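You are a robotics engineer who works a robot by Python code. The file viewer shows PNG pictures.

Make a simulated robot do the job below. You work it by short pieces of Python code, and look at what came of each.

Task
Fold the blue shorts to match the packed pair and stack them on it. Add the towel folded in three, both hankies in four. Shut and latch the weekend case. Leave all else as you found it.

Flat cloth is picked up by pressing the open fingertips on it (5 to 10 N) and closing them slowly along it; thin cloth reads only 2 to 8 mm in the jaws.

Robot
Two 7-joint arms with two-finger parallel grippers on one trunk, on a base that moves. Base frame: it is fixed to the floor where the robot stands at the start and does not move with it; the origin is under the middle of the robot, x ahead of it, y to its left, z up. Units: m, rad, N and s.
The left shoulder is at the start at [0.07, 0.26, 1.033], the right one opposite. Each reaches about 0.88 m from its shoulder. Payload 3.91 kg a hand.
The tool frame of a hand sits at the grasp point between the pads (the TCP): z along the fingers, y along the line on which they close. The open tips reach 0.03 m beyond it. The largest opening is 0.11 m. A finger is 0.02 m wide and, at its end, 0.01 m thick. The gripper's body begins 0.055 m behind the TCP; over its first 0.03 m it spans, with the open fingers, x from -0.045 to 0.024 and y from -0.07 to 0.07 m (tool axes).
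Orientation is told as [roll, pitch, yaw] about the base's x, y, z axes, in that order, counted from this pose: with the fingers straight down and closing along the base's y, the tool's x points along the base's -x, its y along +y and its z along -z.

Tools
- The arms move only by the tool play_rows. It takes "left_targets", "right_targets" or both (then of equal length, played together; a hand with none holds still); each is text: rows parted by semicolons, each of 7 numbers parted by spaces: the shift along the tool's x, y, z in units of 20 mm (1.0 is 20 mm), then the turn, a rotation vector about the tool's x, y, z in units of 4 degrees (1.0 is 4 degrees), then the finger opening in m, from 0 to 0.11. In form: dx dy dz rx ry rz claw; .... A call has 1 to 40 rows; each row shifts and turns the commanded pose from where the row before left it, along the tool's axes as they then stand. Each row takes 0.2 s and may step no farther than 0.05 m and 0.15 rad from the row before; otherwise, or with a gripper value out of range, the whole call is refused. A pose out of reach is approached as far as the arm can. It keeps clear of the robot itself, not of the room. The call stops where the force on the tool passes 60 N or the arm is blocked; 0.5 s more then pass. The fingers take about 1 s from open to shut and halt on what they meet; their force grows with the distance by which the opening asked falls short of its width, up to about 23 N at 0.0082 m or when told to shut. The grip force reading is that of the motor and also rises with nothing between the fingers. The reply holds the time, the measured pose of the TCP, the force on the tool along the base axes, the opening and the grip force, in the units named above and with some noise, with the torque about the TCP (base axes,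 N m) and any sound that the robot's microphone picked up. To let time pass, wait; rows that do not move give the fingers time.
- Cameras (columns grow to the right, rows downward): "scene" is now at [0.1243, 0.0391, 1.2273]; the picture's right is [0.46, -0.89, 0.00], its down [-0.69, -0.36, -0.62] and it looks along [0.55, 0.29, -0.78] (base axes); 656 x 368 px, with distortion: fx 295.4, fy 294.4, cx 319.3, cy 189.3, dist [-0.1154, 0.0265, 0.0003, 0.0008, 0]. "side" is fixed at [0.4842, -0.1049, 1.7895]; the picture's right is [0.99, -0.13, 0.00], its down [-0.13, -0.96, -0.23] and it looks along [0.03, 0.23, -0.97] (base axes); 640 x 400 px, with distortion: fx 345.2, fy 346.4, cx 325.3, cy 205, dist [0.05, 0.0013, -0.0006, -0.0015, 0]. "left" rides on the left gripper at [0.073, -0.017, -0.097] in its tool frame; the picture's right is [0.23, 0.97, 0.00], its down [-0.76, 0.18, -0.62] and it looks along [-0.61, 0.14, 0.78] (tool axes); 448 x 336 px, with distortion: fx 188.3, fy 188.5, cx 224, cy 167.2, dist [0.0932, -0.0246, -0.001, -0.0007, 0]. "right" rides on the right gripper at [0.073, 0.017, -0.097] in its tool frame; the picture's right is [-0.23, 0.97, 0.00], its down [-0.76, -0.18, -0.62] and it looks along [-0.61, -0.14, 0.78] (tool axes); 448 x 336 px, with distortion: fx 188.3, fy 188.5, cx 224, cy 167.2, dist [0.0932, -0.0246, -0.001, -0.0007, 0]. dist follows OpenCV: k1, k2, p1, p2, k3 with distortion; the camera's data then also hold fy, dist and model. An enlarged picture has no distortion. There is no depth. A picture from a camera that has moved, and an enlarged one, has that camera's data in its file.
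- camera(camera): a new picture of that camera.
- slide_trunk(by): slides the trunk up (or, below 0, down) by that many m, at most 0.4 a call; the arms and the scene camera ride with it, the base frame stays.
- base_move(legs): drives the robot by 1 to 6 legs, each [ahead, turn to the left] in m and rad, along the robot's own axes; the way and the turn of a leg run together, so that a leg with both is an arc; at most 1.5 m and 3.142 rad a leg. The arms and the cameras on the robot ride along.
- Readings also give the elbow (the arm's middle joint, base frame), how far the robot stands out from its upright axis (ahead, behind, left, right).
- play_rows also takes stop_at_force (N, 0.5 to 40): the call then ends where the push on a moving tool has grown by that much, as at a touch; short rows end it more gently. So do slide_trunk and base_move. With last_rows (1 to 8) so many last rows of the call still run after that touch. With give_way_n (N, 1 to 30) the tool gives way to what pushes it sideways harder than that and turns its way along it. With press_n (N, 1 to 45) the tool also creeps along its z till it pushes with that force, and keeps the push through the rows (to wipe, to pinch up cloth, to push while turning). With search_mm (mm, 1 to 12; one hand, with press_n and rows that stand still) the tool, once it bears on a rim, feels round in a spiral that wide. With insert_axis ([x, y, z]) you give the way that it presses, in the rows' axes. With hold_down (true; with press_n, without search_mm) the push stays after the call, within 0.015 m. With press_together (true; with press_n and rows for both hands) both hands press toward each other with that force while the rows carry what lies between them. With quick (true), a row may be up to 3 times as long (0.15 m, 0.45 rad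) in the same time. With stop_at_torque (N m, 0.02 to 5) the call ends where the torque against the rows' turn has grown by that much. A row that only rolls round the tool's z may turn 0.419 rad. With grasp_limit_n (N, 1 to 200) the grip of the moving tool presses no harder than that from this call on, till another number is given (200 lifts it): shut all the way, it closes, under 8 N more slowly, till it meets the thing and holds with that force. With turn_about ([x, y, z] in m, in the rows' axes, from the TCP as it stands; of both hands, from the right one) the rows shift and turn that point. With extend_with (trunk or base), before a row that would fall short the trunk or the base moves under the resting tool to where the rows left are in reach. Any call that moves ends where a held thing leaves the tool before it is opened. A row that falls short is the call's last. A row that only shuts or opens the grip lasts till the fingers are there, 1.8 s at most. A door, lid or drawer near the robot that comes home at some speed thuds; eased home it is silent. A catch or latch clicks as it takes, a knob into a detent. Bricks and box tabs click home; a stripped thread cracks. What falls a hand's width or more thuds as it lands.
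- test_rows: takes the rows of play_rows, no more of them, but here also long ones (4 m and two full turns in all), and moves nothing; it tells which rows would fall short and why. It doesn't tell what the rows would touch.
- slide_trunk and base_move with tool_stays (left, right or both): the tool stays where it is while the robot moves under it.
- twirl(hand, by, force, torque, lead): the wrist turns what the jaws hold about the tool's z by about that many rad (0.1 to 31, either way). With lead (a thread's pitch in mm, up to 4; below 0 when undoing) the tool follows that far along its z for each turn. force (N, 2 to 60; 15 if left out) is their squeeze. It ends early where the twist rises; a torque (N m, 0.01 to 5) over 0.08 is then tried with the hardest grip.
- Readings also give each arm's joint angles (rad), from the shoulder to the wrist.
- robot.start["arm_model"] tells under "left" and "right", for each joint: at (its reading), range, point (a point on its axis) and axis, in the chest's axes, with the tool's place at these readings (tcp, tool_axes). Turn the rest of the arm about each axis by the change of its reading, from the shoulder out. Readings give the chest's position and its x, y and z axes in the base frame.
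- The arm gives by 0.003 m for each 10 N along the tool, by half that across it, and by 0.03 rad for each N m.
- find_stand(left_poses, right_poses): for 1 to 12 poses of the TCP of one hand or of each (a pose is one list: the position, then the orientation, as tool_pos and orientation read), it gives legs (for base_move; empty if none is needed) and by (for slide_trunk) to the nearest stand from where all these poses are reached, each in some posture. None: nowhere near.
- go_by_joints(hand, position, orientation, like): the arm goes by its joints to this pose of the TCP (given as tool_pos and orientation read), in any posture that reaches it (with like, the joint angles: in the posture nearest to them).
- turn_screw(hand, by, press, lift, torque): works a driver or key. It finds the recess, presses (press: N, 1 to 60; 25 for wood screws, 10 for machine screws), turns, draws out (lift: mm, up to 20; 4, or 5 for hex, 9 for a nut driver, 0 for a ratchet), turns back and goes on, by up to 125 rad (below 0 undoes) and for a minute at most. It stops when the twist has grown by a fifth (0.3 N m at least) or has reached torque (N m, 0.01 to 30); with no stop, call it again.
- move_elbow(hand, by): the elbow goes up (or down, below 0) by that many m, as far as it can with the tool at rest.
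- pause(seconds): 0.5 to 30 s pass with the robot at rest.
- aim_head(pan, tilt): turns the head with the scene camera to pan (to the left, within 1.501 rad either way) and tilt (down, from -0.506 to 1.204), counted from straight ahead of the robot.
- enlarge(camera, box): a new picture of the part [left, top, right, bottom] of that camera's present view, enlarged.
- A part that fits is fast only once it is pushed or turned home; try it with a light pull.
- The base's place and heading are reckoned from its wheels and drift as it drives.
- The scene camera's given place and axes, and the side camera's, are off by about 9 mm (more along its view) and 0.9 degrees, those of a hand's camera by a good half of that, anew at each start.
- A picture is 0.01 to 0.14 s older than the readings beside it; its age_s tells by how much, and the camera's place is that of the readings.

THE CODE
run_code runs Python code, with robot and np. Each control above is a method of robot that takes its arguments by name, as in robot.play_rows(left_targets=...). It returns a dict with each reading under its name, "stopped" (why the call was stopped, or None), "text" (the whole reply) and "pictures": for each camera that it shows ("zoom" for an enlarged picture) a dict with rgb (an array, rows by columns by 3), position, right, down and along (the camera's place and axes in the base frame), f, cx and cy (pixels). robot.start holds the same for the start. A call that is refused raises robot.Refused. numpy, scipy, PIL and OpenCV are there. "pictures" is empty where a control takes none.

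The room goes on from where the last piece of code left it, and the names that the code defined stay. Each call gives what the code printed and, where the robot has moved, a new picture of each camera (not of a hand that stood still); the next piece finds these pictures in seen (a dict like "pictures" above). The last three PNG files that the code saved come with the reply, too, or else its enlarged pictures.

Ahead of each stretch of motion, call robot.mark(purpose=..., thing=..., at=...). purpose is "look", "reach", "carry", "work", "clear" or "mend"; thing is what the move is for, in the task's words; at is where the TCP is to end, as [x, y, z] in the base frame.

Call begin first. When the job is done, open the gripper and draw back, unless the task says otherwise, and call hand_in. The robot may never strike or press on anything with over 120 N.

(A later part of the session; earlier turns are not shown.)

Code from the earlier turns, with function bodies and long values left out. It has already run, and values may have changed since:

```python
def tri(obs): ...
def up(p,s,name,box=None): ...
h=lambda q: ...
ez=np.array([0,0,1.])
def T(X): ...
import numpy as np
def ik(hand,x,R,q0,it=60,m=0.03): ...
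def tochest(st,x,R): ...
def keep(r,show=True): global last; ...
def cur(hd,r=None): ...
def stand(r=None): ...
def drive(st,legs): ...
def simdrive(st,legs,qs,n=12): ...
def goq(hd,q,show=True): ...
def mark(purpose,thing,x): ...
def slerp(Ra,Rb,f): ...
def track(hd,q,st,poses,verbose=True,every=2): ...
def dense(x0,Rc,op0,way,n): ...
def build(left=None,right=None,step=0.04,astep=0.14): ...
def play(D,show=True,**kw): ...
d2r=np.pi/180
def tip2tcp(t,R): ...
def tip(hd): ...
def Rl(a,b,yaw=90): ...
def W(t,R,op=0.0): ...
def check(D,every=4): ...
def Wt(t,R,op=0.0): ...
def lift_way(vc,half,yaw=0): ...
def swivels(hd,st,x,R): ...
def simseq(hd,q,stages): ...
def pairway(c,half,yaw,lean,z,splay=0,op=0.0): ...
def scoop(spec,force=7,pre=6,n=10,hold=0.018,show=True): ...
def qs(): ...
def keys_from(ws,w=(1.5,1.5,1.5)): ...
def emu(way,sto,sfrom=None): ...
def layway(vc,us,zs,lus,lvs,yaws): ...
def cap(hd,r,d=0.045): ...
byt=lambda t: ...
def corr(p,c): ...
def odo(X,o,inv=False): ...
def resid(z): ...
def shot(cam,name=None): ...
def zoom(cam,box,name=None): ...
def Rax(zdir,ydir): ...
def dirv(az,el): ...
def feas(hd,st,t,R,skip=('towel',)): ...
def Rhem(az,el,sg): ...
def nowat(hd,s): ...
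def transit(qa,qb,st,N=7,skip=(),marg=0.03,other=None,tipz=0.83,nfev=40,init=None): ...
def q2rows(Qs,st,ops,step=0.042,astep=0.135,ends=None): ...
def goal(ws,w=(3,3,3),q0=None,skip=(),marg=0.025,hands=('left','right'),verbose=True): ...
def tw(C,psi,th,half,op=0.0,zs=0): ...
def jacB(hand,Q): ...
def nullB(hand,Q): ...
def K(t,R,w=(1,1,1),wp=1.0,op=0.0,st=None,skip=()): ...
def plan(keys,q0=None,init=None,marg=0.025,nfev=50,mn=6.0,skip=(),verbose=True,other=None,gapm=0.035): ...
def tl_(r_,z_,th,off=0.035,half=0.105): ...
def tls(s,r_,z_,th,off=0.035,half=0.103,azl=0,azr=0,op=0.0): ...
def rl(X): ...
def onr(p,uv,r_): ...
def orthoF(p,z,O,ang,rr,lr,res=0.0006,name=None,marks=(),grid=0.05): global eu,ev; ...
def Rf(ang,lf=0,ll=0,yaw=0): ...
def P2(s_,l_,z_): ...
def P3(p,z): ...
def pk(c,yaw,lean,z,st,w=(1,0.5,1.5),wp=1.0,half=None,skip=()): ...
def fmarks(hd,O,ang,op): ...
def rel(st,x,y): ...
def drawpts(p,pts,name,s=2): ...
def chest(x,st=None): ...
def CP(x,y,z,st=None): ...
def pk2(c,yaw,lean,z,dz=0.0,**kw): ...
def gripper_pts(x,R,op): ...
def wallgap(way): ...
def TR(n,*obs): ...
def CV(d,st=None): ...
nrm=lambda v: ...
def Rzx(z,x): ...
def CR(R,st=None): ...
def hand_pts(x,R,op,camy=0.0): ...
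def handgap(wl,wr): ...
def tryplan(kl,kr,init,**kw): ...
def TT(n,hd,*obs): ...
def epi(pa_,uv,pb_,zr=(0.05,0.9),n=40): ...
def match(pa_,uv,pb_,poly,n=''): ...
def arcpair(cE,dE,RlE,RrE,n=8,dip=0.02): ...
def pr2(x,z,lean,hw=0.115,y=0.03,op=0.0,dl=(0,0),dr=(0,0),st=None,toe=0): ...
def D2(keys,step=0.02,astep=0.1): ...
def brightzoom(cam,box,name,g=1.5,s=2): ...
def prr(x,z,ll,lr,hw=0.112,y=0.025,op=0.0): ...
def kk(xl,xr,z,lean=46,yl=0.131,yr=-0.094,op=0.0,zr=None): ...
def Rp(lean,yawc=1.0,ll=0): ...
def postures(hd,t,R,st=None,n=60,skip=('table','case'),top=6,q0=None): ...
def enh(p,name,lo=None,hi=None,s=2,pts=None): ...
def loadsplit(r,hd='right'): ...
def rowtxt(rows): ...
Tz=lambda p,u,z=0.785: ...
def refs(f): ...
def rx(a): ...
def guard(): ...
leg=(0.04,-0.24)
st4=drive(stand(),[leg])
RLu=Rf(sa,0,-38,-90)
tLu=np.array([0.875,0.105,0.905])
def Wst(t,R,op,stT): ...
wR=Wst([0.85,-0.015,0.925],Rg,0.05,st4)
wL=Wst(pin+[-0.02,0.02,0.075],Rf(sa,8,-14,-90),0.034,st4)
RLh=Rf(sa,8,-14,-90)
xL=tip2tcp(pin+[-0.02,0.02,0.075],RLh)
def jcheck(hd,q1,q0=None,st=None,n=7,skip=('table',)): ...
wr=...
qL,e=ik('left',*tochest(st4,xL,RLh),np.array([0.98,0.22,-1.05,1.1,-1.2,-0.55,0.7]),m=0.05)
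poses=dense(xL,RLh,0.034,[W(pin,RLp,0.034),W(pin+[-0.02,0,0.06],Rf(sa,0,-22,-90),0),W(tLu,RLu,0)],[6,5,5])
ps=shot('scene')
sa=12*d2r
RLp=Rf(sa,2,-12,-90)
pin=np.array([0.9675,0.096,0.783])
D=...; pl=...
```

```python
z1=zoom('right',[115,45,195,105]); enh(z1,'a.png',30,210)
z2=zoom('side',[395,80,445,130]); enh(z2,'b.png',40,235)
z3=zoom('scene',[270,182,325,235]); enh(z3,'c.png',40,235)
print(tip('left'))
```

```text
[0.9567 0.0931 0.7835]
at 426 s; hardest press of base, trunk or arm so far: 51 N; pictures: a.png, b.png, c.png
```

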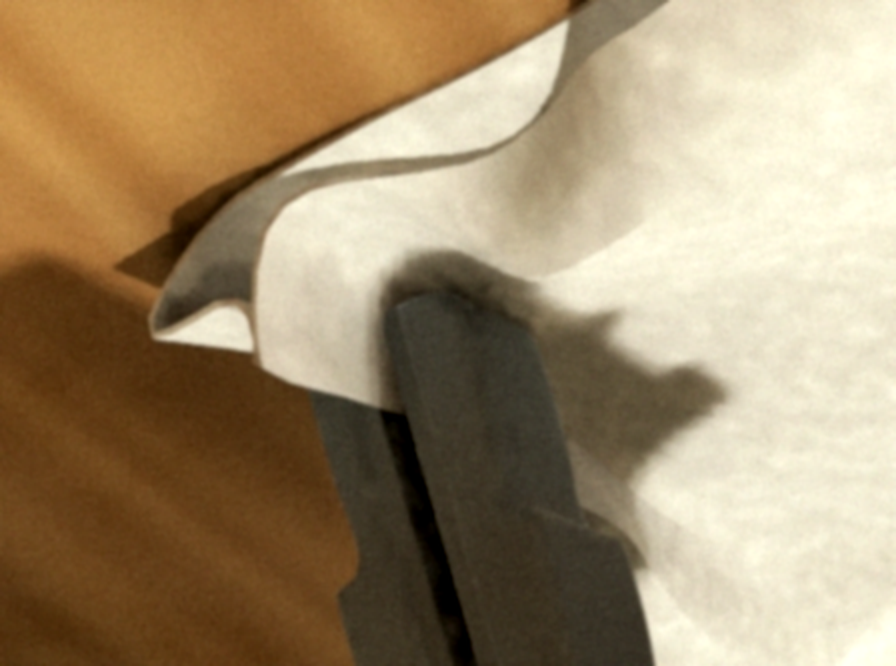

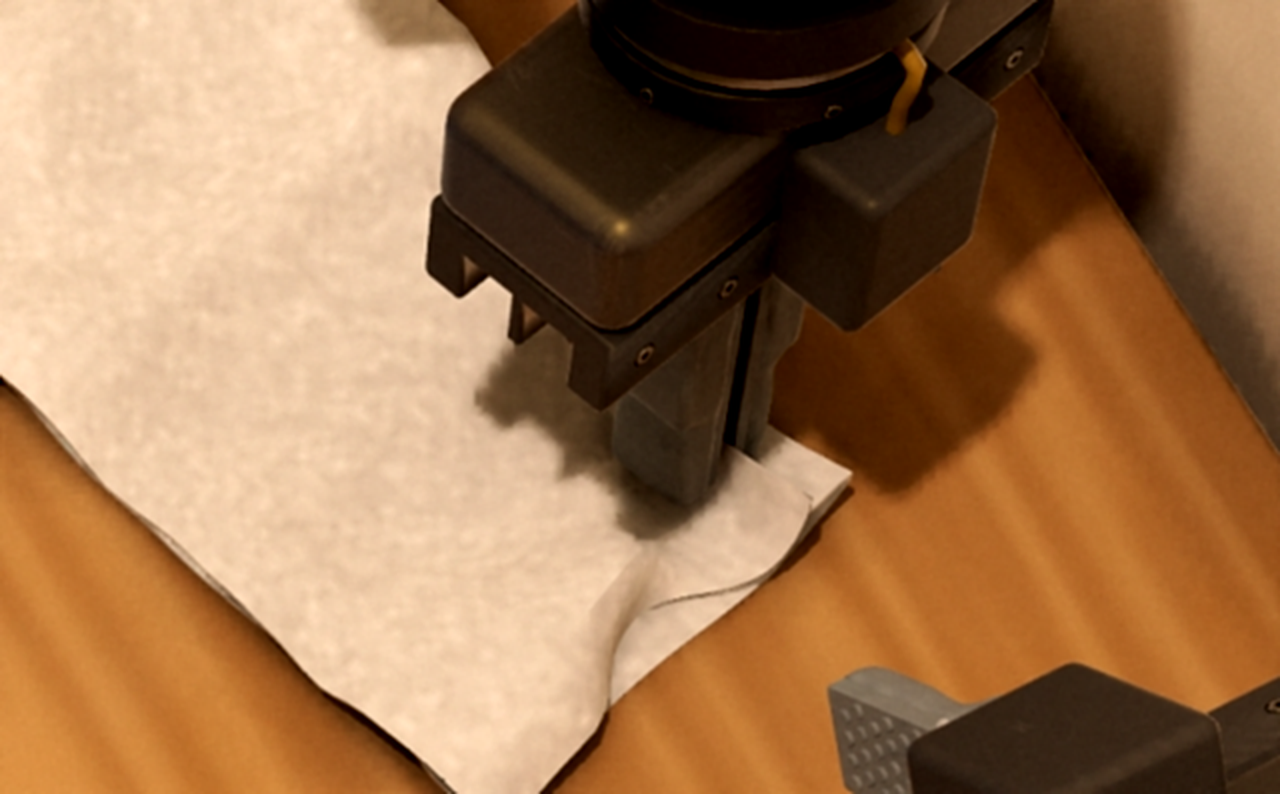

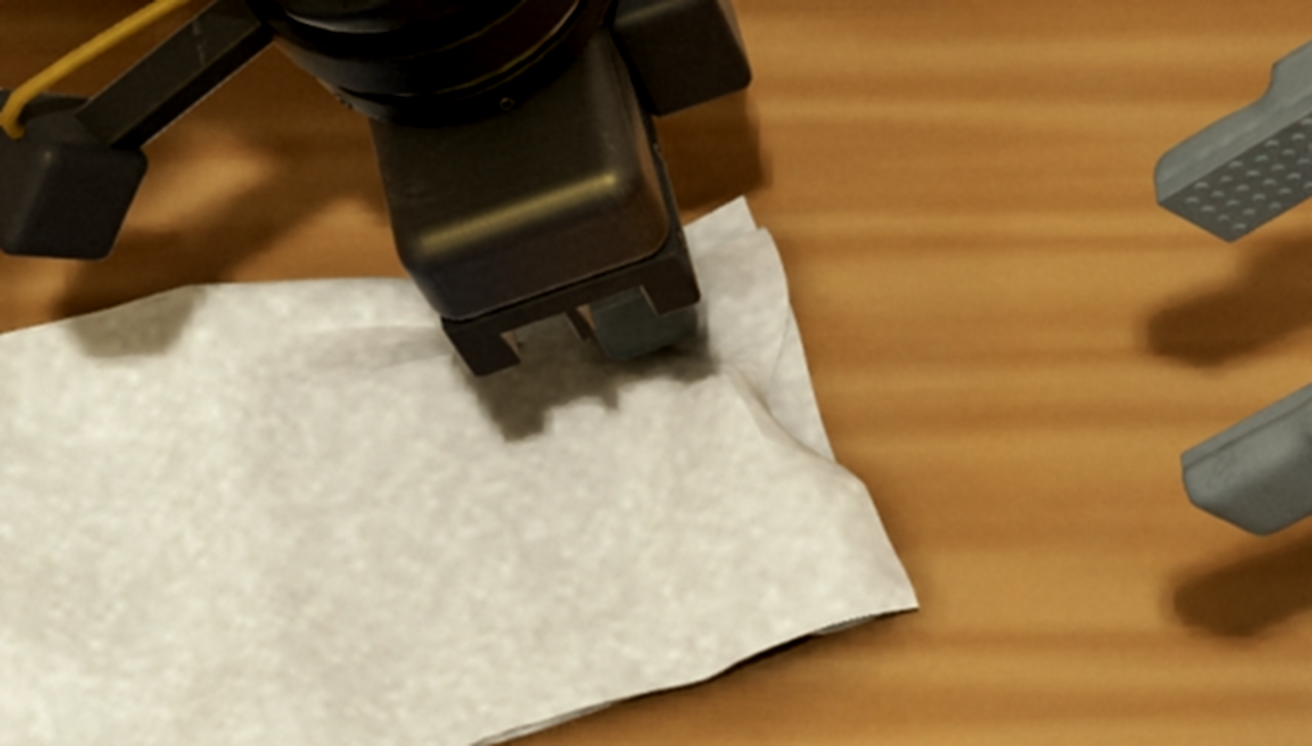

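```python
RLu=Rf(sa,0,-36,-90); tLu=np.array([0.878,0.105,0.893])
D=build(left=[W([0.948,0.095,0.82],Rf(sa,2,-18,-90),0),W([0.92,0.10,0.865],Rf(sa,0,-28,-90),0),W(tLu,RLu,0)],step=0.014)
if check(D,6):
    mark('work','white hanky',D['left'][-1][0]); play(D)
    pr=shot('right'); up(pr,2,'a.png')
    z3=brightzoom('scene',[215,170,375,265],'b.png',1.1); z2=brightzoom('side',[345,50,455,155],'c.png',1.1)
```

```text
11 every row is in reach
l 0 [0.951 0.101 0.825] e0.000 [ 0.99  0.09 -1.11  0.69 -1.11 -0.46  0.52] elb [0.74 0.29 1.14] wallB 0.037 cam 0.099
l 6 [0.917 0.114 0.891] e0.000 [ 0.88  0.33 -0.92  1.22 -1.24 -0.4   0.73] elb [0.71 0.39 1.11] wallB 0.072 cam 0.103
l 10 [0.874 0.122 0.917] e0.000 [ 0.75  0.45 -0.82  1.53 -1.23 -0.37  0.82] elb [0.68 0.44 1.09] cam 0.106 wallB 0.117
gap 0.135
t 429.1 stopped: None stand [ 0.335  0.045 -0.047  1.334]
  l [0.8748 0.1225 0.915 ] lean [  8. -35.] yaw-78 open 0.0019 grip 17.2 F [-0.5 -0.2 -0.9] q [ 0.74  0.45 -0.82  1.53 -1.23 -0.38  0.82] cam 0.105
  r [ 0.8517 -0.0348  0.9458] lean [-0. 45.] yaw90 open 0.0498 grip 0.0 F [ 0.   0.9 -0.2] q [ 0.83  0.4  -0.87  1.45 -1.26 -0.11  0.61] case 0.062
   > left joints allow a turn about the tool's z of: [4.189, -2.269]
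   > hardest press of base, trunk or arm so far: 51 N
at 429 s; hardest press of base, trunk or arm so far: 51 N; pictures: scene, left, side, a.png, b.png, c.png
```

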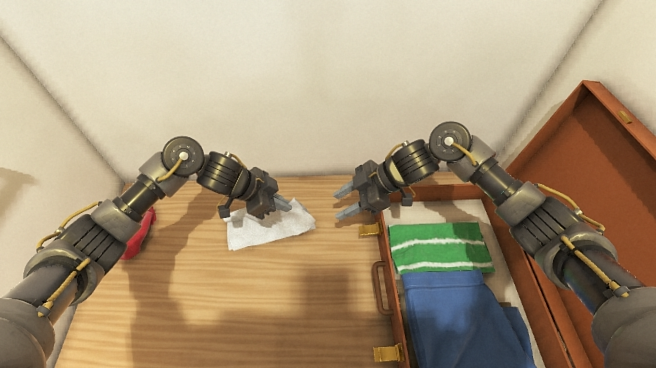

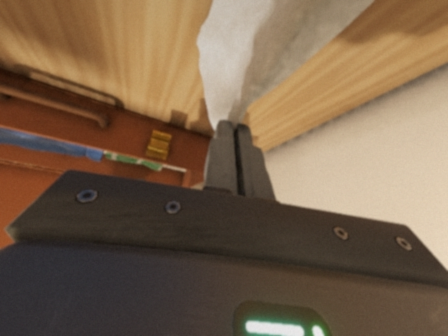

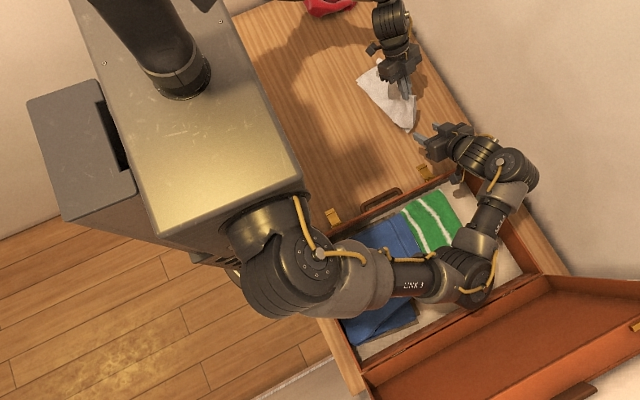

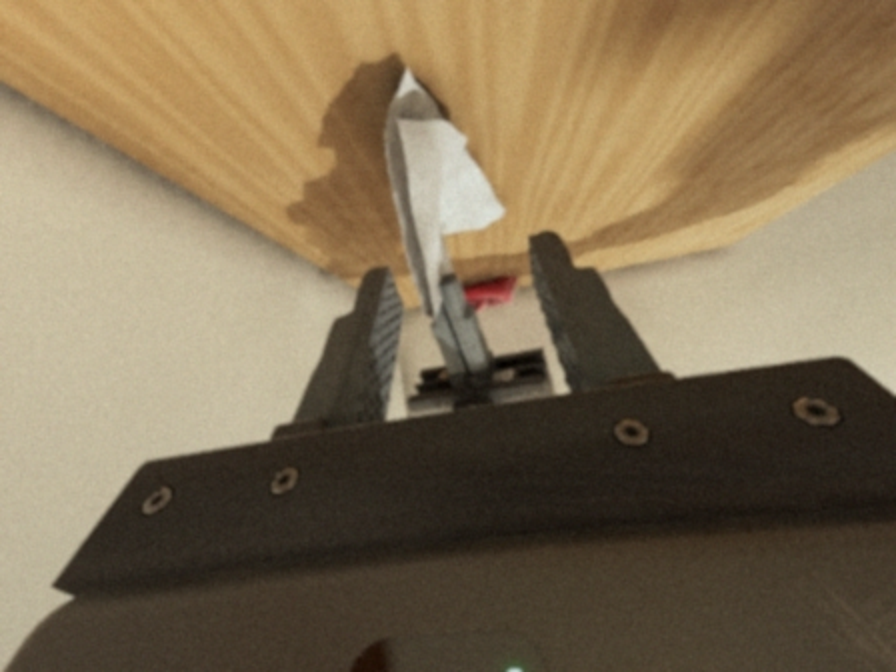

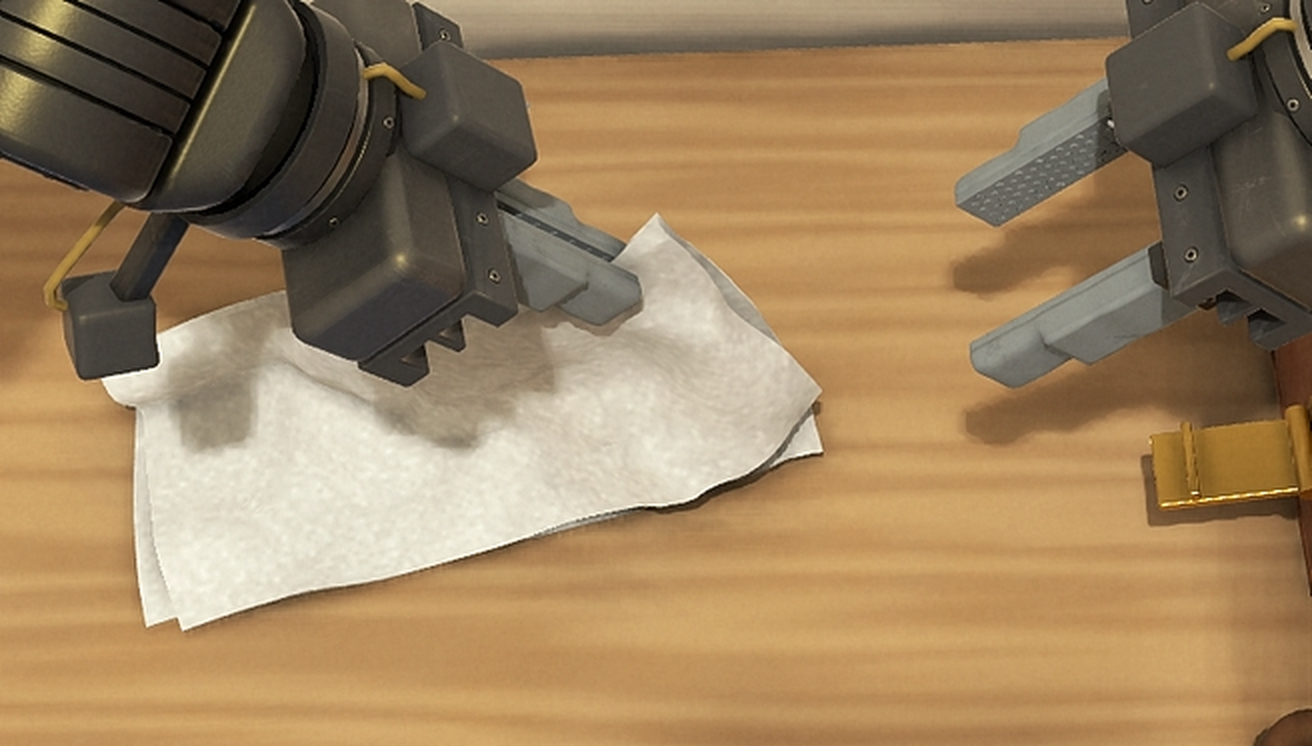

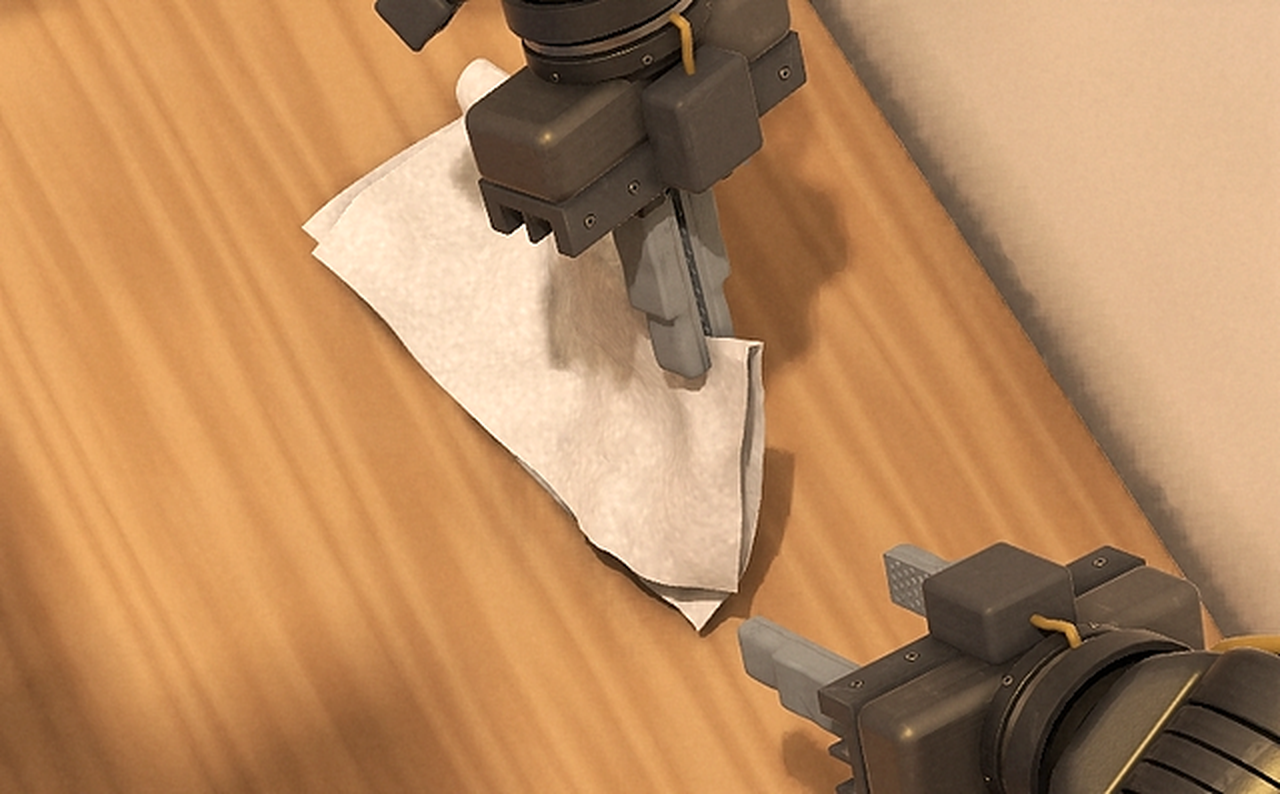

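```python
def TB(n,*obs):
    X,e=tri(list(obs)); print(n,T(X).round(3),np.round(e,4)); return T(X)
zr=brightzoom('right',[170,20,270,175],'a.png',1.2)
A=TB('fold',(z3,h((657,213))),(pr,h((432,315))))
C1=TB('top corner',(z3,h((821,393))),(pr,h((398,118))))
C2=TB('low corner',(z3,h((822,454))),(pr,h((407,67))))
print(np.linalg.norm(A-C1),np.linalg.norm(A-C2))
TB('low mid',(z3,h((765,325))),(pr,h((390,175)))); TB('top mid',(z3,h((735,315))),(pr,h((410,215))))
print(tip('left'),tip('right'))
```

```text
fold [0.883 0.088 0.92 ] [0.0025 0.0025]
top corner [0.874 0.037 0.817] [0.0008 0.0008]
low corner [0.865 0.037 0.79 ] [0.0005 0.0005]
0.11539880610756667 0.14115013159609732
low mid [0.89  0.056 0.837] [0.0026 0.0026]
top mid [0.882 0.066 0.859] [0.0014 0.0014]
[0.8784 0.1053 0.8906] [ 0.8517 -0.0135  0.9246]
at 429 s; hardest press of base, trunk or arm so far: 51 N; pictures: a.png
```

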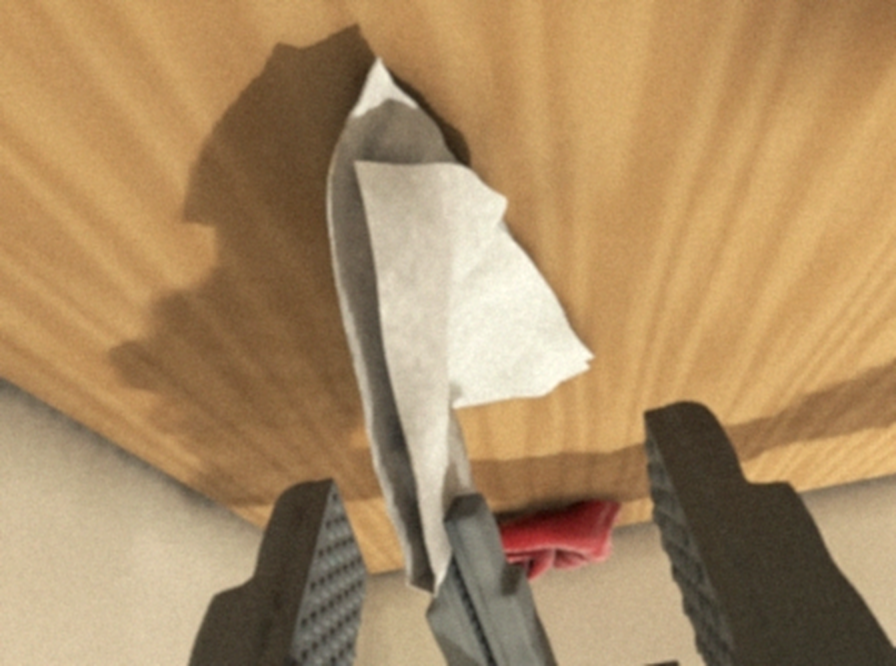

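```python
guard()
dg=dirv(97,-36); Rg=Rzx(dg,[0,0,-1]); M=np.array([0.886,0.061,0.864]); tg=M+dg*0.024
D=build(right=[W(M-dg*0.035+ez*0.005,Rg,0.044),W(tg,Rg,0.042)],step=0.016)
print('hands',min(handgap((*cur('left'),0.0),w) for w in D['right']).round(3), wallgap(D['right']))
if check(D,3):
    mark('reach','white hanky',D['right'][-1][0]); play(D)
    zr=brightzoom('right',[150,20,300,195],'a.png',1.2); z3=brightzoom('scene',[255,170,365,250],'b.png',1.1)
```

```text
hands 0.038 {'caseL': np.float64(0.017), 'caseF': np.float64(0.023), 'caseR': np.float64(0.306), 'caseN': np.float64(0.385), 'lidrim': np.float64(0.312)}
9 every row is in reach
r 0 [ 0.86  -0.026  0.938] e0.000 [ 0.83  0.37 -0.89  1.36 -1.24 -0.06  0.53] elb [ 0.67 -0.35  1.11] case 0.049 lid 0.102
r 3 [0.884 0.    0.915] e0.000 [ 0.9   0.25 -0.95  1.02 -1.21  0.11  0.28] elb [ 0.69 -0.3   1.12] case 0.014 wallB 0.092
r 6 [0.89  0.032 0.887] e0.000 [ 0.93  0.13 -1.03  0.78 -1.16  0.21  0.15] elb [ 0.7  -0.26  1.12] case 0.007 wallB 0.086
r 8 [0.887 0.056 0.868] e0.000 [ 0.93  0.06 -1.08  0.65 -1.11  0.25  0.11] elb [ 0.71 -0.23  1.12] case 0.028 wallB 0.089
gap 0.096
t 431.4 stopped: None stand [ 0.334  0.045 -0.047  1.334]
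  l [0.8743 0.1226 0.9146] lean [  9. -35.] yaw-78 open 0.0019 grip 17.2 F [-0.6 -0.3 -1. ] q [ 0.74  0.45 -0.82  1.53 -1.23 -0.38  0.82] cam 0.105
  r [0.8863 0.0562 0.8678] lean [-10.  54.] yaw97 open 0.0437 grip 0.1 F [ 0.3  0.6 -0.4] q [ 0.93  0.06 -1.09  0.65 -1.11  0.25  0.11] case 0.028
   > right joints allow a turn about the tool's z of: [3.491, -4.363]
   > hardest press of base, trunk or arm so far: 51 N
at 431 s; hardest press of base, trunk or arm so far: 51 N; pictures: scene, right, side, a.png, b.png
```

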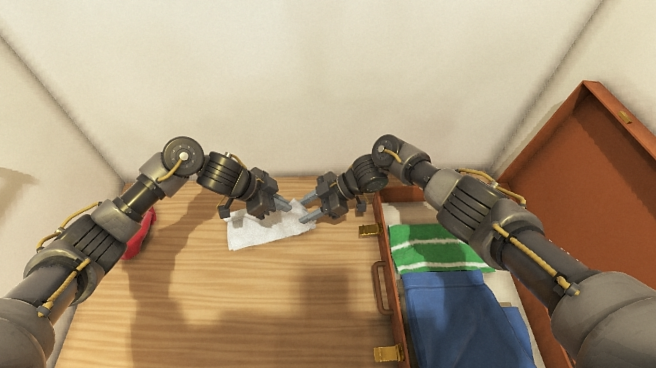

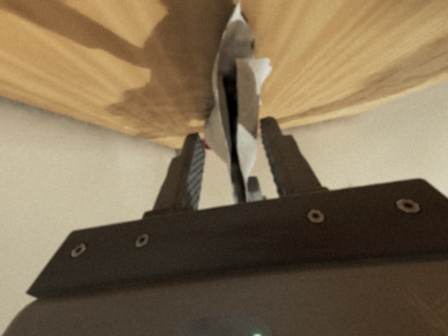

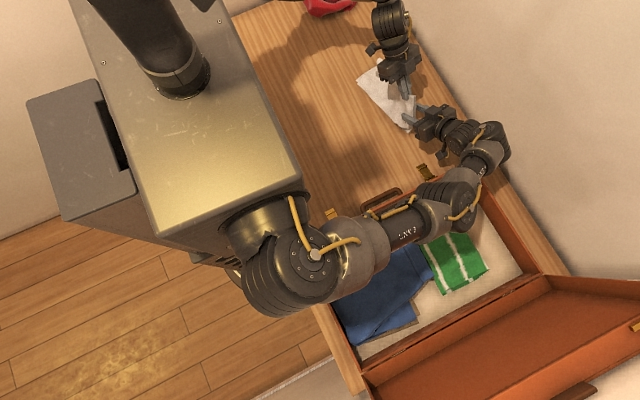

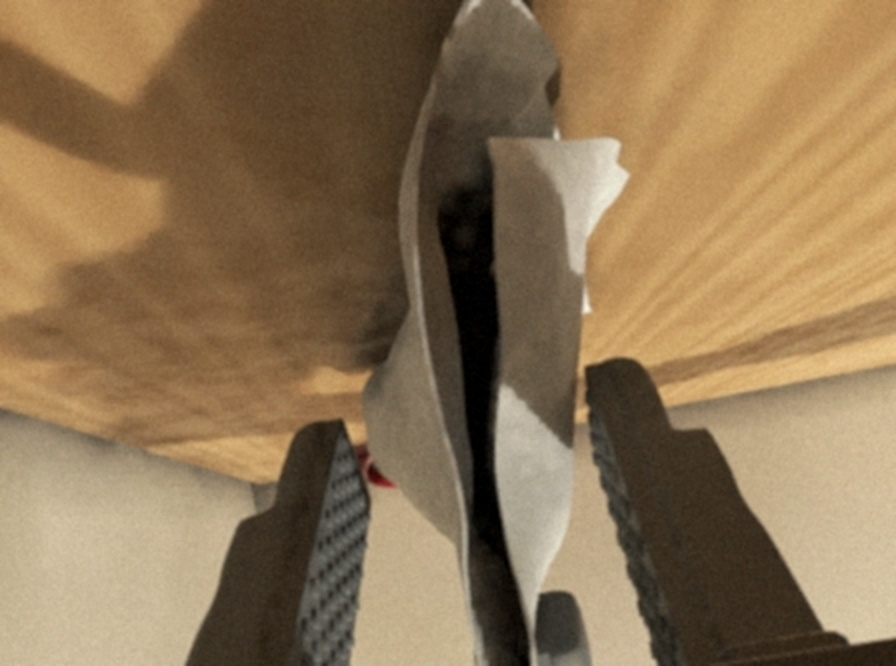

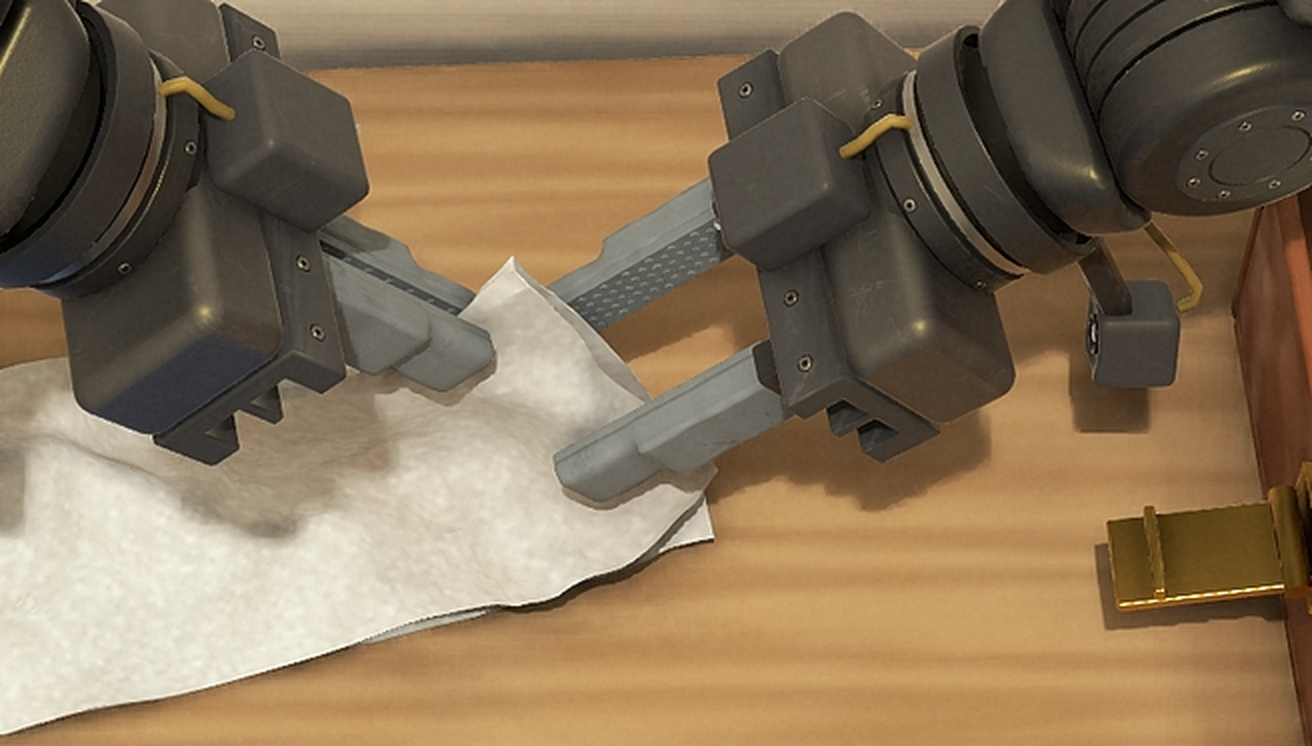

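```python
x,R=cur('right'); x2=x+R[:,1]*0.002
mark('reach','white hanky',x2)
play({'right':[(x2,R,0.02),(x2,R,0.0),(x2,R,0.0)]},show=False)
print(last['right_opening'],last['right_gripper_force'])
zr=brightzoom('right',[150,20,300,195],'a.png',1.2)
if last['right_opening']<0.006 and last['right_gripper_force']>10:
    x,R=cur('left'); t0=tip('left')
    D=build(left=[W(t0-R[:,2]*0.04,R,0.022),W([0.80,0.24,0.99],Rl(30,-25,-70),0.04)],step=0.025)
    D['left']=[(x,R,0.02)]+[(a,b,max(c,0.02)) for a,b,c in D['left']]
    if check(D,4): mark('clear','white hanky',D['left'][-1][0]); play(D)
    z3=brightzoom('scene',[215,170,375,265],'b.png',1.1)
```

```text
0.0022 22.7
10 every row is in reach
l 0 [0.874 0.123 0.914] e0.000 [ 0.74  0.45 -0.82  1.53 -1.23 -0.38  0.82] elb [0.68 0.43 1.09] cam 0.105 wallB 0.116
l 4 [0.846 0.176 0.966] e0.000 [ 0.71  0.62 -0.75  1.88 -1.31 -0.44  1.05] elb [0.65 0.49 1.11] cam 0.104 rail 0.134
l 8 [0.797 0.237 1.004] e0.000 [ 0.61  0.82 -0.69  2.28 -1.31 -0.63  1.27] elb [0.6  0.56 1.13] rail 0.084 wallL 0.088
l 9 [0.785 0.252 1.013] e0.000 [ 0.59  0.88 -0.68  2.36 -1.31 -0.68  1.33] elb [0.59 0.57 1.13] rail 0.071 wallL 0.073
gap 0.097
t 436.0 stopped: None stand [ 0.335  0.045 -0.047  1.334]
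  l [0.7859 0.2523 1.0123] lean [ 32. -28.] yaw-64 open 0.04 grip 0.1 F [-0.7 -0.5 -0.6] q [ 0.65  0.93 -0.79  2.36 -1.2  -0.68  1.31] rail 0.055
  r [0.8852 0.0559 0.8671] lean [-10.  54.] yaw97 open 0.0022 grip 23.6 F [-0.   0.9  0.1] q [ 0.93  0.06 -1.08  0.67 -1.11  0.24  0.12] case 0.027
   > left joints allow a turn about the tool's z of: [4.189, -1.571]
   > hardest press of base, trunk or arm so far: 51 N
at 436 s; hardest press of base, trunk or arm so far: 51 N; pictures: scene, right, left, side, a.png, b.png
```

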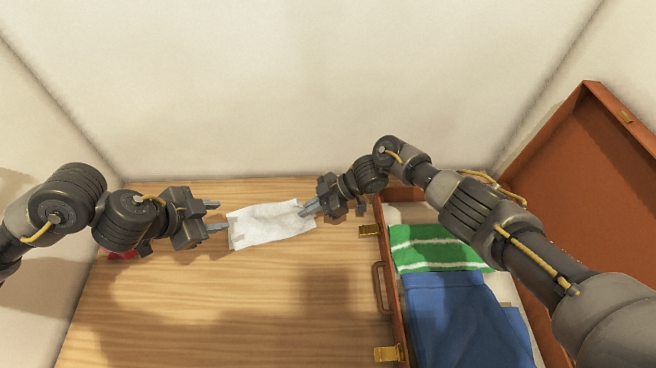

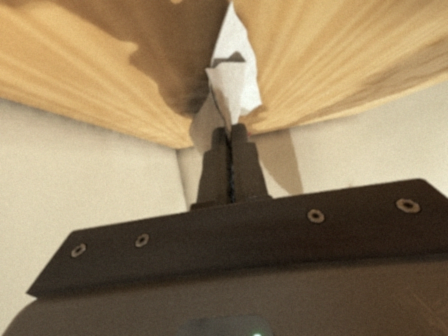

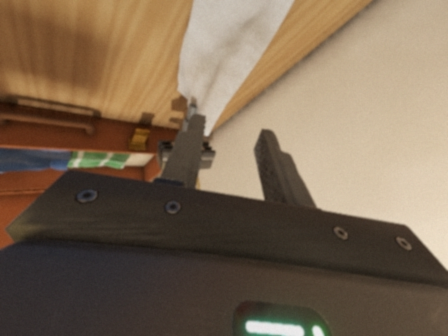

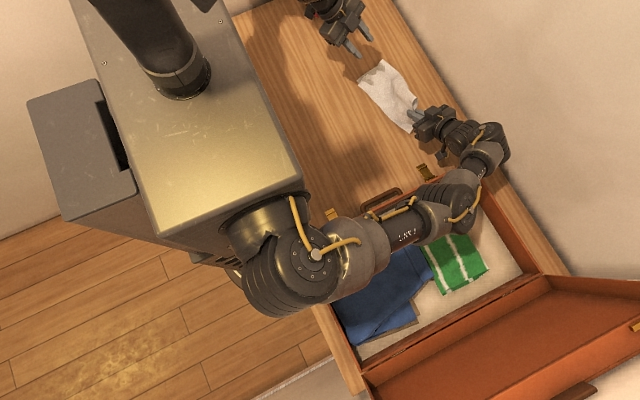

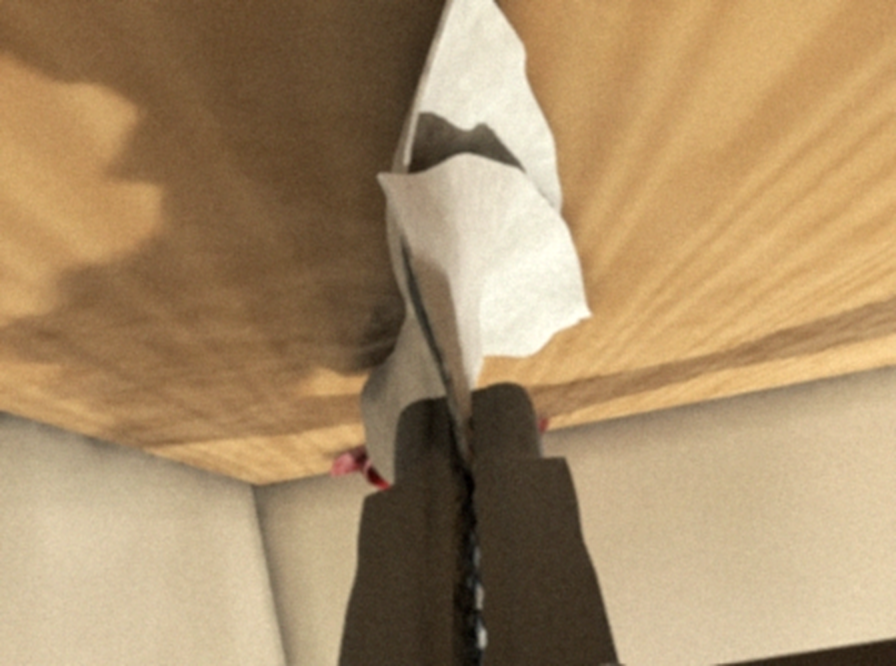

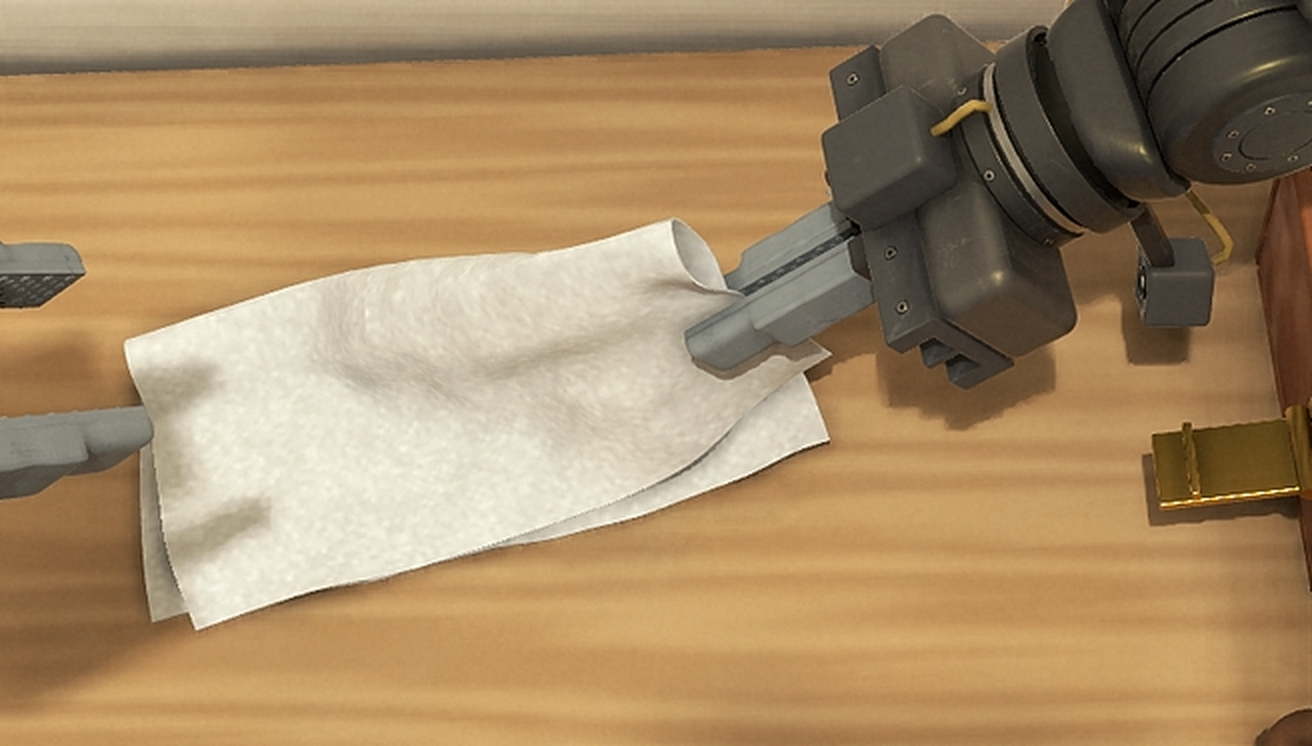

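```python
guard()
ps=shot('scene')
for back in (0.12,):
  st5=drive(stand(),[(-back,0)]); print(st5)
  for v in (-0.225,-0.365):
    print('slot',v)
    for t,ln in [([0.70,v,1.09],50),([0.86,v,0.93],45),([0.735,v,0.84],45)]:
        print(' ',t); postures('right',t,Rl(ln,-8,90),st5,n=25,top=3)
simdrive(stand(),[(-0.12,0)],qs(),3)
```

```text
[ 0.2151  0.0505 -0.0468  1.3336]
slot -0.225
  [0.7, -0.225, 1.09]
  [0.86, -0.225, 0.93]
   [ 1.67  0.32 -2.52  1.7  -0.53 -0.8   1.22] cam 0.100 lid 0.146 self 0.177
   [ 0.33  0.14 -0.35  1.71  0.37 -1.24 -1.63] self 0.075 cam 0.083 lid 0.169
   [ 0.37  0.27 -0.45  1.72  0.12 -1.26 -1.25] cam 0.067 self 0.103 lid 0.138
  [0.735, -0.225, 0.84]
   [-0.    0.27 -0.48  1.87  0.51 -1.04 -1.58] cam 0.089 self 0.098 lid 0.169
   [ 1.41  0.41 -2.52  1.88 -0.39 -1.19  1.12] cam 0.081 lid 0.085 wallR 0.168
   [ 0.11  0.46 -0.75  1.87  0.53 -1.1  -1.29] cam 0.077 lid 0.105 self 0.134
slot -0.365
  [0.7, -0.365, 1.09]
   [-0.81  2.37 -0.01  2.42  0.06 -1.    0.68] lid 0.028 wallR 0.045 cam 0.075
   [ 0.2   0.53 -0.21  2.44  1.04 -1.79 -2.19] lid 0.028 cam 0.081 wallR 0.111
   [ 0.46 -0.31  0.73  2.42  0.01 -1.85 -2.45] self 0.018 lid 0.028 cam 0.088
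  [0.86, -0.365, 0.93]
   [ 0.37 -0.05  0.39  1.65 -0.07 -1.2  -1.97] lid 0.029 self 0.049 cam 0.097
   [ 0.6  -0.35  0.75  1.64  0.44 -1.15 -2.88] lid 0.029 self 0.038 wallR 0.112
   [ 0.32  0.23  0.15  1.64 -0.44 -1.15 -1.28] lid 0.029 cam 0.074 self 0.101
  [0.735, -0.365, 0.84]
   [-0.07  0.25  0.16  1.81 -0.33 -0.94 -1.3 ] lid 0.029 cam 0.085 self 0.105
   [-0.01 -0.    0.43  1.81 -0.4  -0.99 -1.62] lid 0.029 self 0.057 cam 0.093
   [-0.07  0.44 -0.04  1.81 -0.26 -0.91 -1.09] lid 0.029 cam 0.080 wallR 0.112
[ 0.33  0.04 -0.05  1.33] col0.285 l [0.79 0.25 1.01] rail 0.055 r [0.89 0.06 0.87] case 0.027
[ 0.28  0.05 -0.05  1.33] col0.225 l [0.73 0.25 1.01] rail 0.052 r [0.83 0.06 0.87] case 0.03
[ 0.22  0.05 -0.05  1.33] col0.166 l [0.67 0.26 1.01] rail 0.05 r [0.77 0.06 0.87] case 0.033
at 436 s; hardest press of base, trunk or arm so far: 51 N; pictures: none, as the robot has not moved
```

```python
st5=drive(stand(),[(-0.17,0)]); print(st5)
Rh0=Rl(48,-6,95)
wayA=[W([0.882,0.092,0.90],slerp(cur('right')[1],Rh0,[0.15])[0],0),W([0.868,0.135,0.97],slerp(cur('right')[1],Rh0,[0.5])[0],0),W([0.86,0.13,1.06],Rl(50,18,100),0)]
D=build(right=wayA,step=0.022,astep=0.12); check(D,3)
Q=track('right',np.array(last['right_joint angles']),stand(),D['right'],verbose=False)
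wayB=[W([0.715,0.0,1.115],Rl(62,12,95),0),W([0.73,-0.17,1.125],Rl(64,0,90),0),W([0.725,-0.30,1.11],Rl(62,-8,90),0),W([0.715,-0.352,1.07],Rl(56,-9,90),0),W([0.74,-0.352,1.035],Rl(52,-9,90),0),W([0.86,-0.352,0.925],Rl(45,-9,90),0),W([0.74,-0.352,0.84],Rl(45,-9,90),0)]
x1,R1,_=D['right'][-1]; x1=x1+np.r_[st5[:2]-stand()[:2],0]
P=dense(x1,R1,0,wayB,[6,7,6,3,3,6,6]); Q2=track('right',Q[-1],st5,P,every=3)
print(min(handgap((*cur('left'),0.04),w) for w in D['right']))
```

```text
[ 0.1652  0.0528 -0.0468  1.3336]
13 every row is in reach
r 0 [0.884 0.061 0.885] e0.000 [ 0.88  0.11 -1.    0.89 -1.11  0.05  0.22] elb [ 0.7  -0.25  1.11] case 0.035 wallB 0.095
r 3 [0.876 0.081 0.936] e0.000 [ 0.87  0.15 -0.98  1.3  -1.11 -0.34  0.49] elb [ 0.69 -0.26  1.1 ] case 0.093 cam 0.104
r 6 [0.862 0.112 0.98 ] e0.000 [ 0.95  0.06 -1.06  1.52 -1.23 -0.72  0.78] elb [ 0.71 -0.23  1.12] cam 0.091 self 0.116
r 9 [0.849 0.122 1.028] e0.000 [ 1.04 -0.01 -1.17  1.69 -1.42 -1.03  1.08] elb [ 0.73 -0.2   1.15] cam 0.079 self 0.115
r 12 [0.837 0.122 1.078] e0.000 [ 1.59 -0.19 -1.85  1.87 -1.42 -0.98  1.89] elb [ 0.76 -0.13  1.33] cam 0.109 self 0.123
gap 0.082
r 0 [0.671 0.107 1.086] e0.000 [ 1.68 -0.19 -1.93  1.93 -1.42 -0.97  2.02] elb [ 0.59 -0.13  1.36] cam 0.114 self 0.123
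r 3 [0.682 0.04  1.112] e0.000 [ 1.88 -0.22 -2.18  2.11 -1.42 -0.98  2.38] elb [ 0.58 -0.12  1.43] self 0.114 cam 0.123
r 6 [ 0.691 -0.029  1.13 ] e0.000 [ 2.01 -0.27 -2.41  2.24 -1.42 -1.03  2.66] elb [ 0.56 -0.11  1.47] self 0.104 cam 0.126
r 9 [ 0.697 -0.099  1.134] e0.002 [ 2.02 -0.16 -2.52  2.31 -1.42 -1.1   2.67] elb [ 0.57 -0.15  1.47] self 0.114 cam 0.125
r 12 [ 0.703 -0.17   1.138] e0.003 [ 2.    0.08 -2.52  2.34 -1.42 -1.18  2.49] elb [ 0.58 -0.24  1.47] cam 0.122 self 0.140
r 15 [ 0.701 -0.233  1.131] e0.000 [ 1.95  0.4  -2.42  2.35 -1.32 -1.24  2.06] elb [ 0.56 -0.35  1.44] cam 0.111 lid 0.149
r 18 [ 0.699 -0.297  1.124] e0.000 [ 1.72  0.97 -2.04  2.32 -0.77 -1.21  0.9 ] elb [ 0.45 -0.52  1.35] wallR 0.013 lid 0.053
r 21 [ 0.69  -0.348  1.086] e0.000 [ 1.59  1.15 -1.99  2.24 -0.48 -1.06  0.48] elb [ 0.39 -0.55  1.33] wallR -0.023 lid 0.006
r 24 [ 0.716 -0.348  1.053] e0.000 [ 1.56  1.07 -2.01  2.1  -0.51 -0.98  0.52] elb [ 0.42 -0.54  1.32] wallR -0.007 lid 0.002
r 27 [ 0.778 -0.348  1.   ] e0.000 [ 1.48  0.91 -2.01  1.8  -0.43 -0.83  0.48] elb [ 0.46 -0.5   1.3 ] lid -0.010 wallR 0.027
r 30 [ 0.839 -0.348  0.946] e0.000 [ 1.4   0.73 -2.01  1.44 -0.39 -0.63  0.45] elb [ 0.51 -0.46  1.27] lid 0.002 case 0.062
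r 33 [ 0.779 -0.348  0.903] e0.000 [ 1.32  0.8  -2.08  1.58 -0.23 -0.76  0.4 ] elb [ 0.48 -0.48  1.25] lid -0.026 case 0.019
r 36 [ 0.719 -0.348  0.861] e0.000 [ 1.22  0.84 -2.18  1.67  0.01 -0.86  0.3 ] elb [ 0.46 -0.49  1.22] lid -0.040 case -0.023
0.07063179594253889
at 436 s; hardest press of base, trunk or arm so far: 51 N; pictures: scene, side
```

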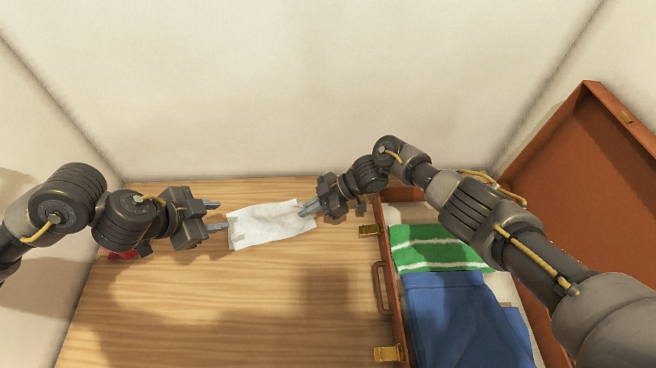

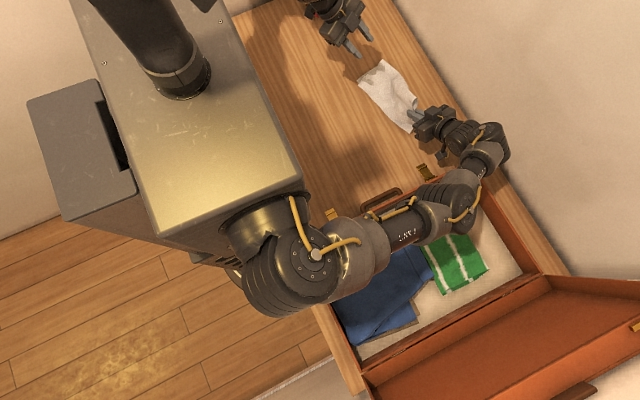

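```python
wayA=[W([0.882,0.092,0.90],Rzx(dirv(90,-38),[0,0,-1]),0),W([0.868,0.125,0.98],Rzx(dirv(70,-38),[0.0,-0.6,-1]),0),W([0.865,0.10,1.075],Rzx(dirv(45,-30),[0.2,-1,-0.6]),0),W([0.87,0.05,1.125],Rzx(dirv(32,-22),[0.2,-1,-0.3]),0)]
D=build(right=wayA,step=0.022,astep=0.12); check(D,3)
Q=track('right',np.array(last['right_joint angles']),stand(),D['right'],verbose=False)
Rs=Rl(66,-9,90); ts=np.array([0.715,-0.345,1.115])
o=postures('right',ts,Rs,st5,n=40,top=8)
```

```text
16 every row is in reach
r 0 [0.884 0.06  0.884] e0.000 [ 0.88  0.11 -0.99  0.85 -1.11  0.11  0.22] elb [ 0.7  -0.25  1.11] case 0.033 wallB 0.093
r 3 [0.878 0.075 0.934] e0.000 [ 0.8   0.17 -0.88  1.24 -1.09 -0.16  0.5 ] elb [ 0.68 -0.27  1.09] case 0.072 wallB 0.109
r 6 [0.864 0.096 0.982] e0.000 [ 0.75  0.18 -0.85  1.54 -1.04 -0.43  0.71] elb [ 0.66 -0.28  1.07] cam 0.102 self 0.113
r 9 [0.855 0.094 1.035] e0.000 [ 0.75  0.21 -0.87  1.81 -0.99 -0.71  0.74] elb [ 0.66 -0.29  1.07] cam 0.091 self 0.117
r 12 [0.847 0.082 1.09 ] e0.000 [ 0.78  0.23 -0.92  2.03 -0.91 -0.99  0.61] elb [ 0.66 -0.29  1.08] cam 0.074 self 0.122
r 15 [0.846 0.035 1.136] e0.000 [ 0.77  0.32 -0.96  2.22 -0.62 -1.23  0.2 ] elb [ 0.66 -0.33  1.08] cam 0.049 lid 0.120
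gap 0.140
   [ 0.31  0.49  0.25  2.32 -1.41 -1.14 -0.08] lid 0.048 cam 0.051 wallR 0.129
   [ 0.28  0.83 -0.12  2.32 -0.87 -1.15 -0.1 ] lid 0.005 wallR 0.038 cam 0.051
   [ 0.39  1.06 -0.48  2.32 -0.51 -1.15 -0.11] lid -0.016 wallR -0.007 cam 0.051
   [ 0.64  1.19 -0.9   2.32 -0.23 -1.15 -0.13] wallR -0.028 lid -0.027 cam 0.051
   [ 1.56  1.21 -2.12  2.32  0.26 -1.15 -0.15] wallR -0.032 lid -0.017 cam 0.050
   [ 0.81  1.23 -1.13  2.32 -0.13 -1.15 -0.13] wallR -0.032 lid -0.031 cam 0.051
   [ 1.04  1.25 -1.43  2.32 -0.01 -1.15 -0.14] wallR -0.035 lid -0.033 cam 0.050
   [ 1.29  1.25 -1.76  2.32  0.12 -1.15 -0.14] wallR -0.036 lid -0.029 cam 0.050
at 436 s; hardest press of base, trunk or arm so far: 51 N; pictures: scene, side
```

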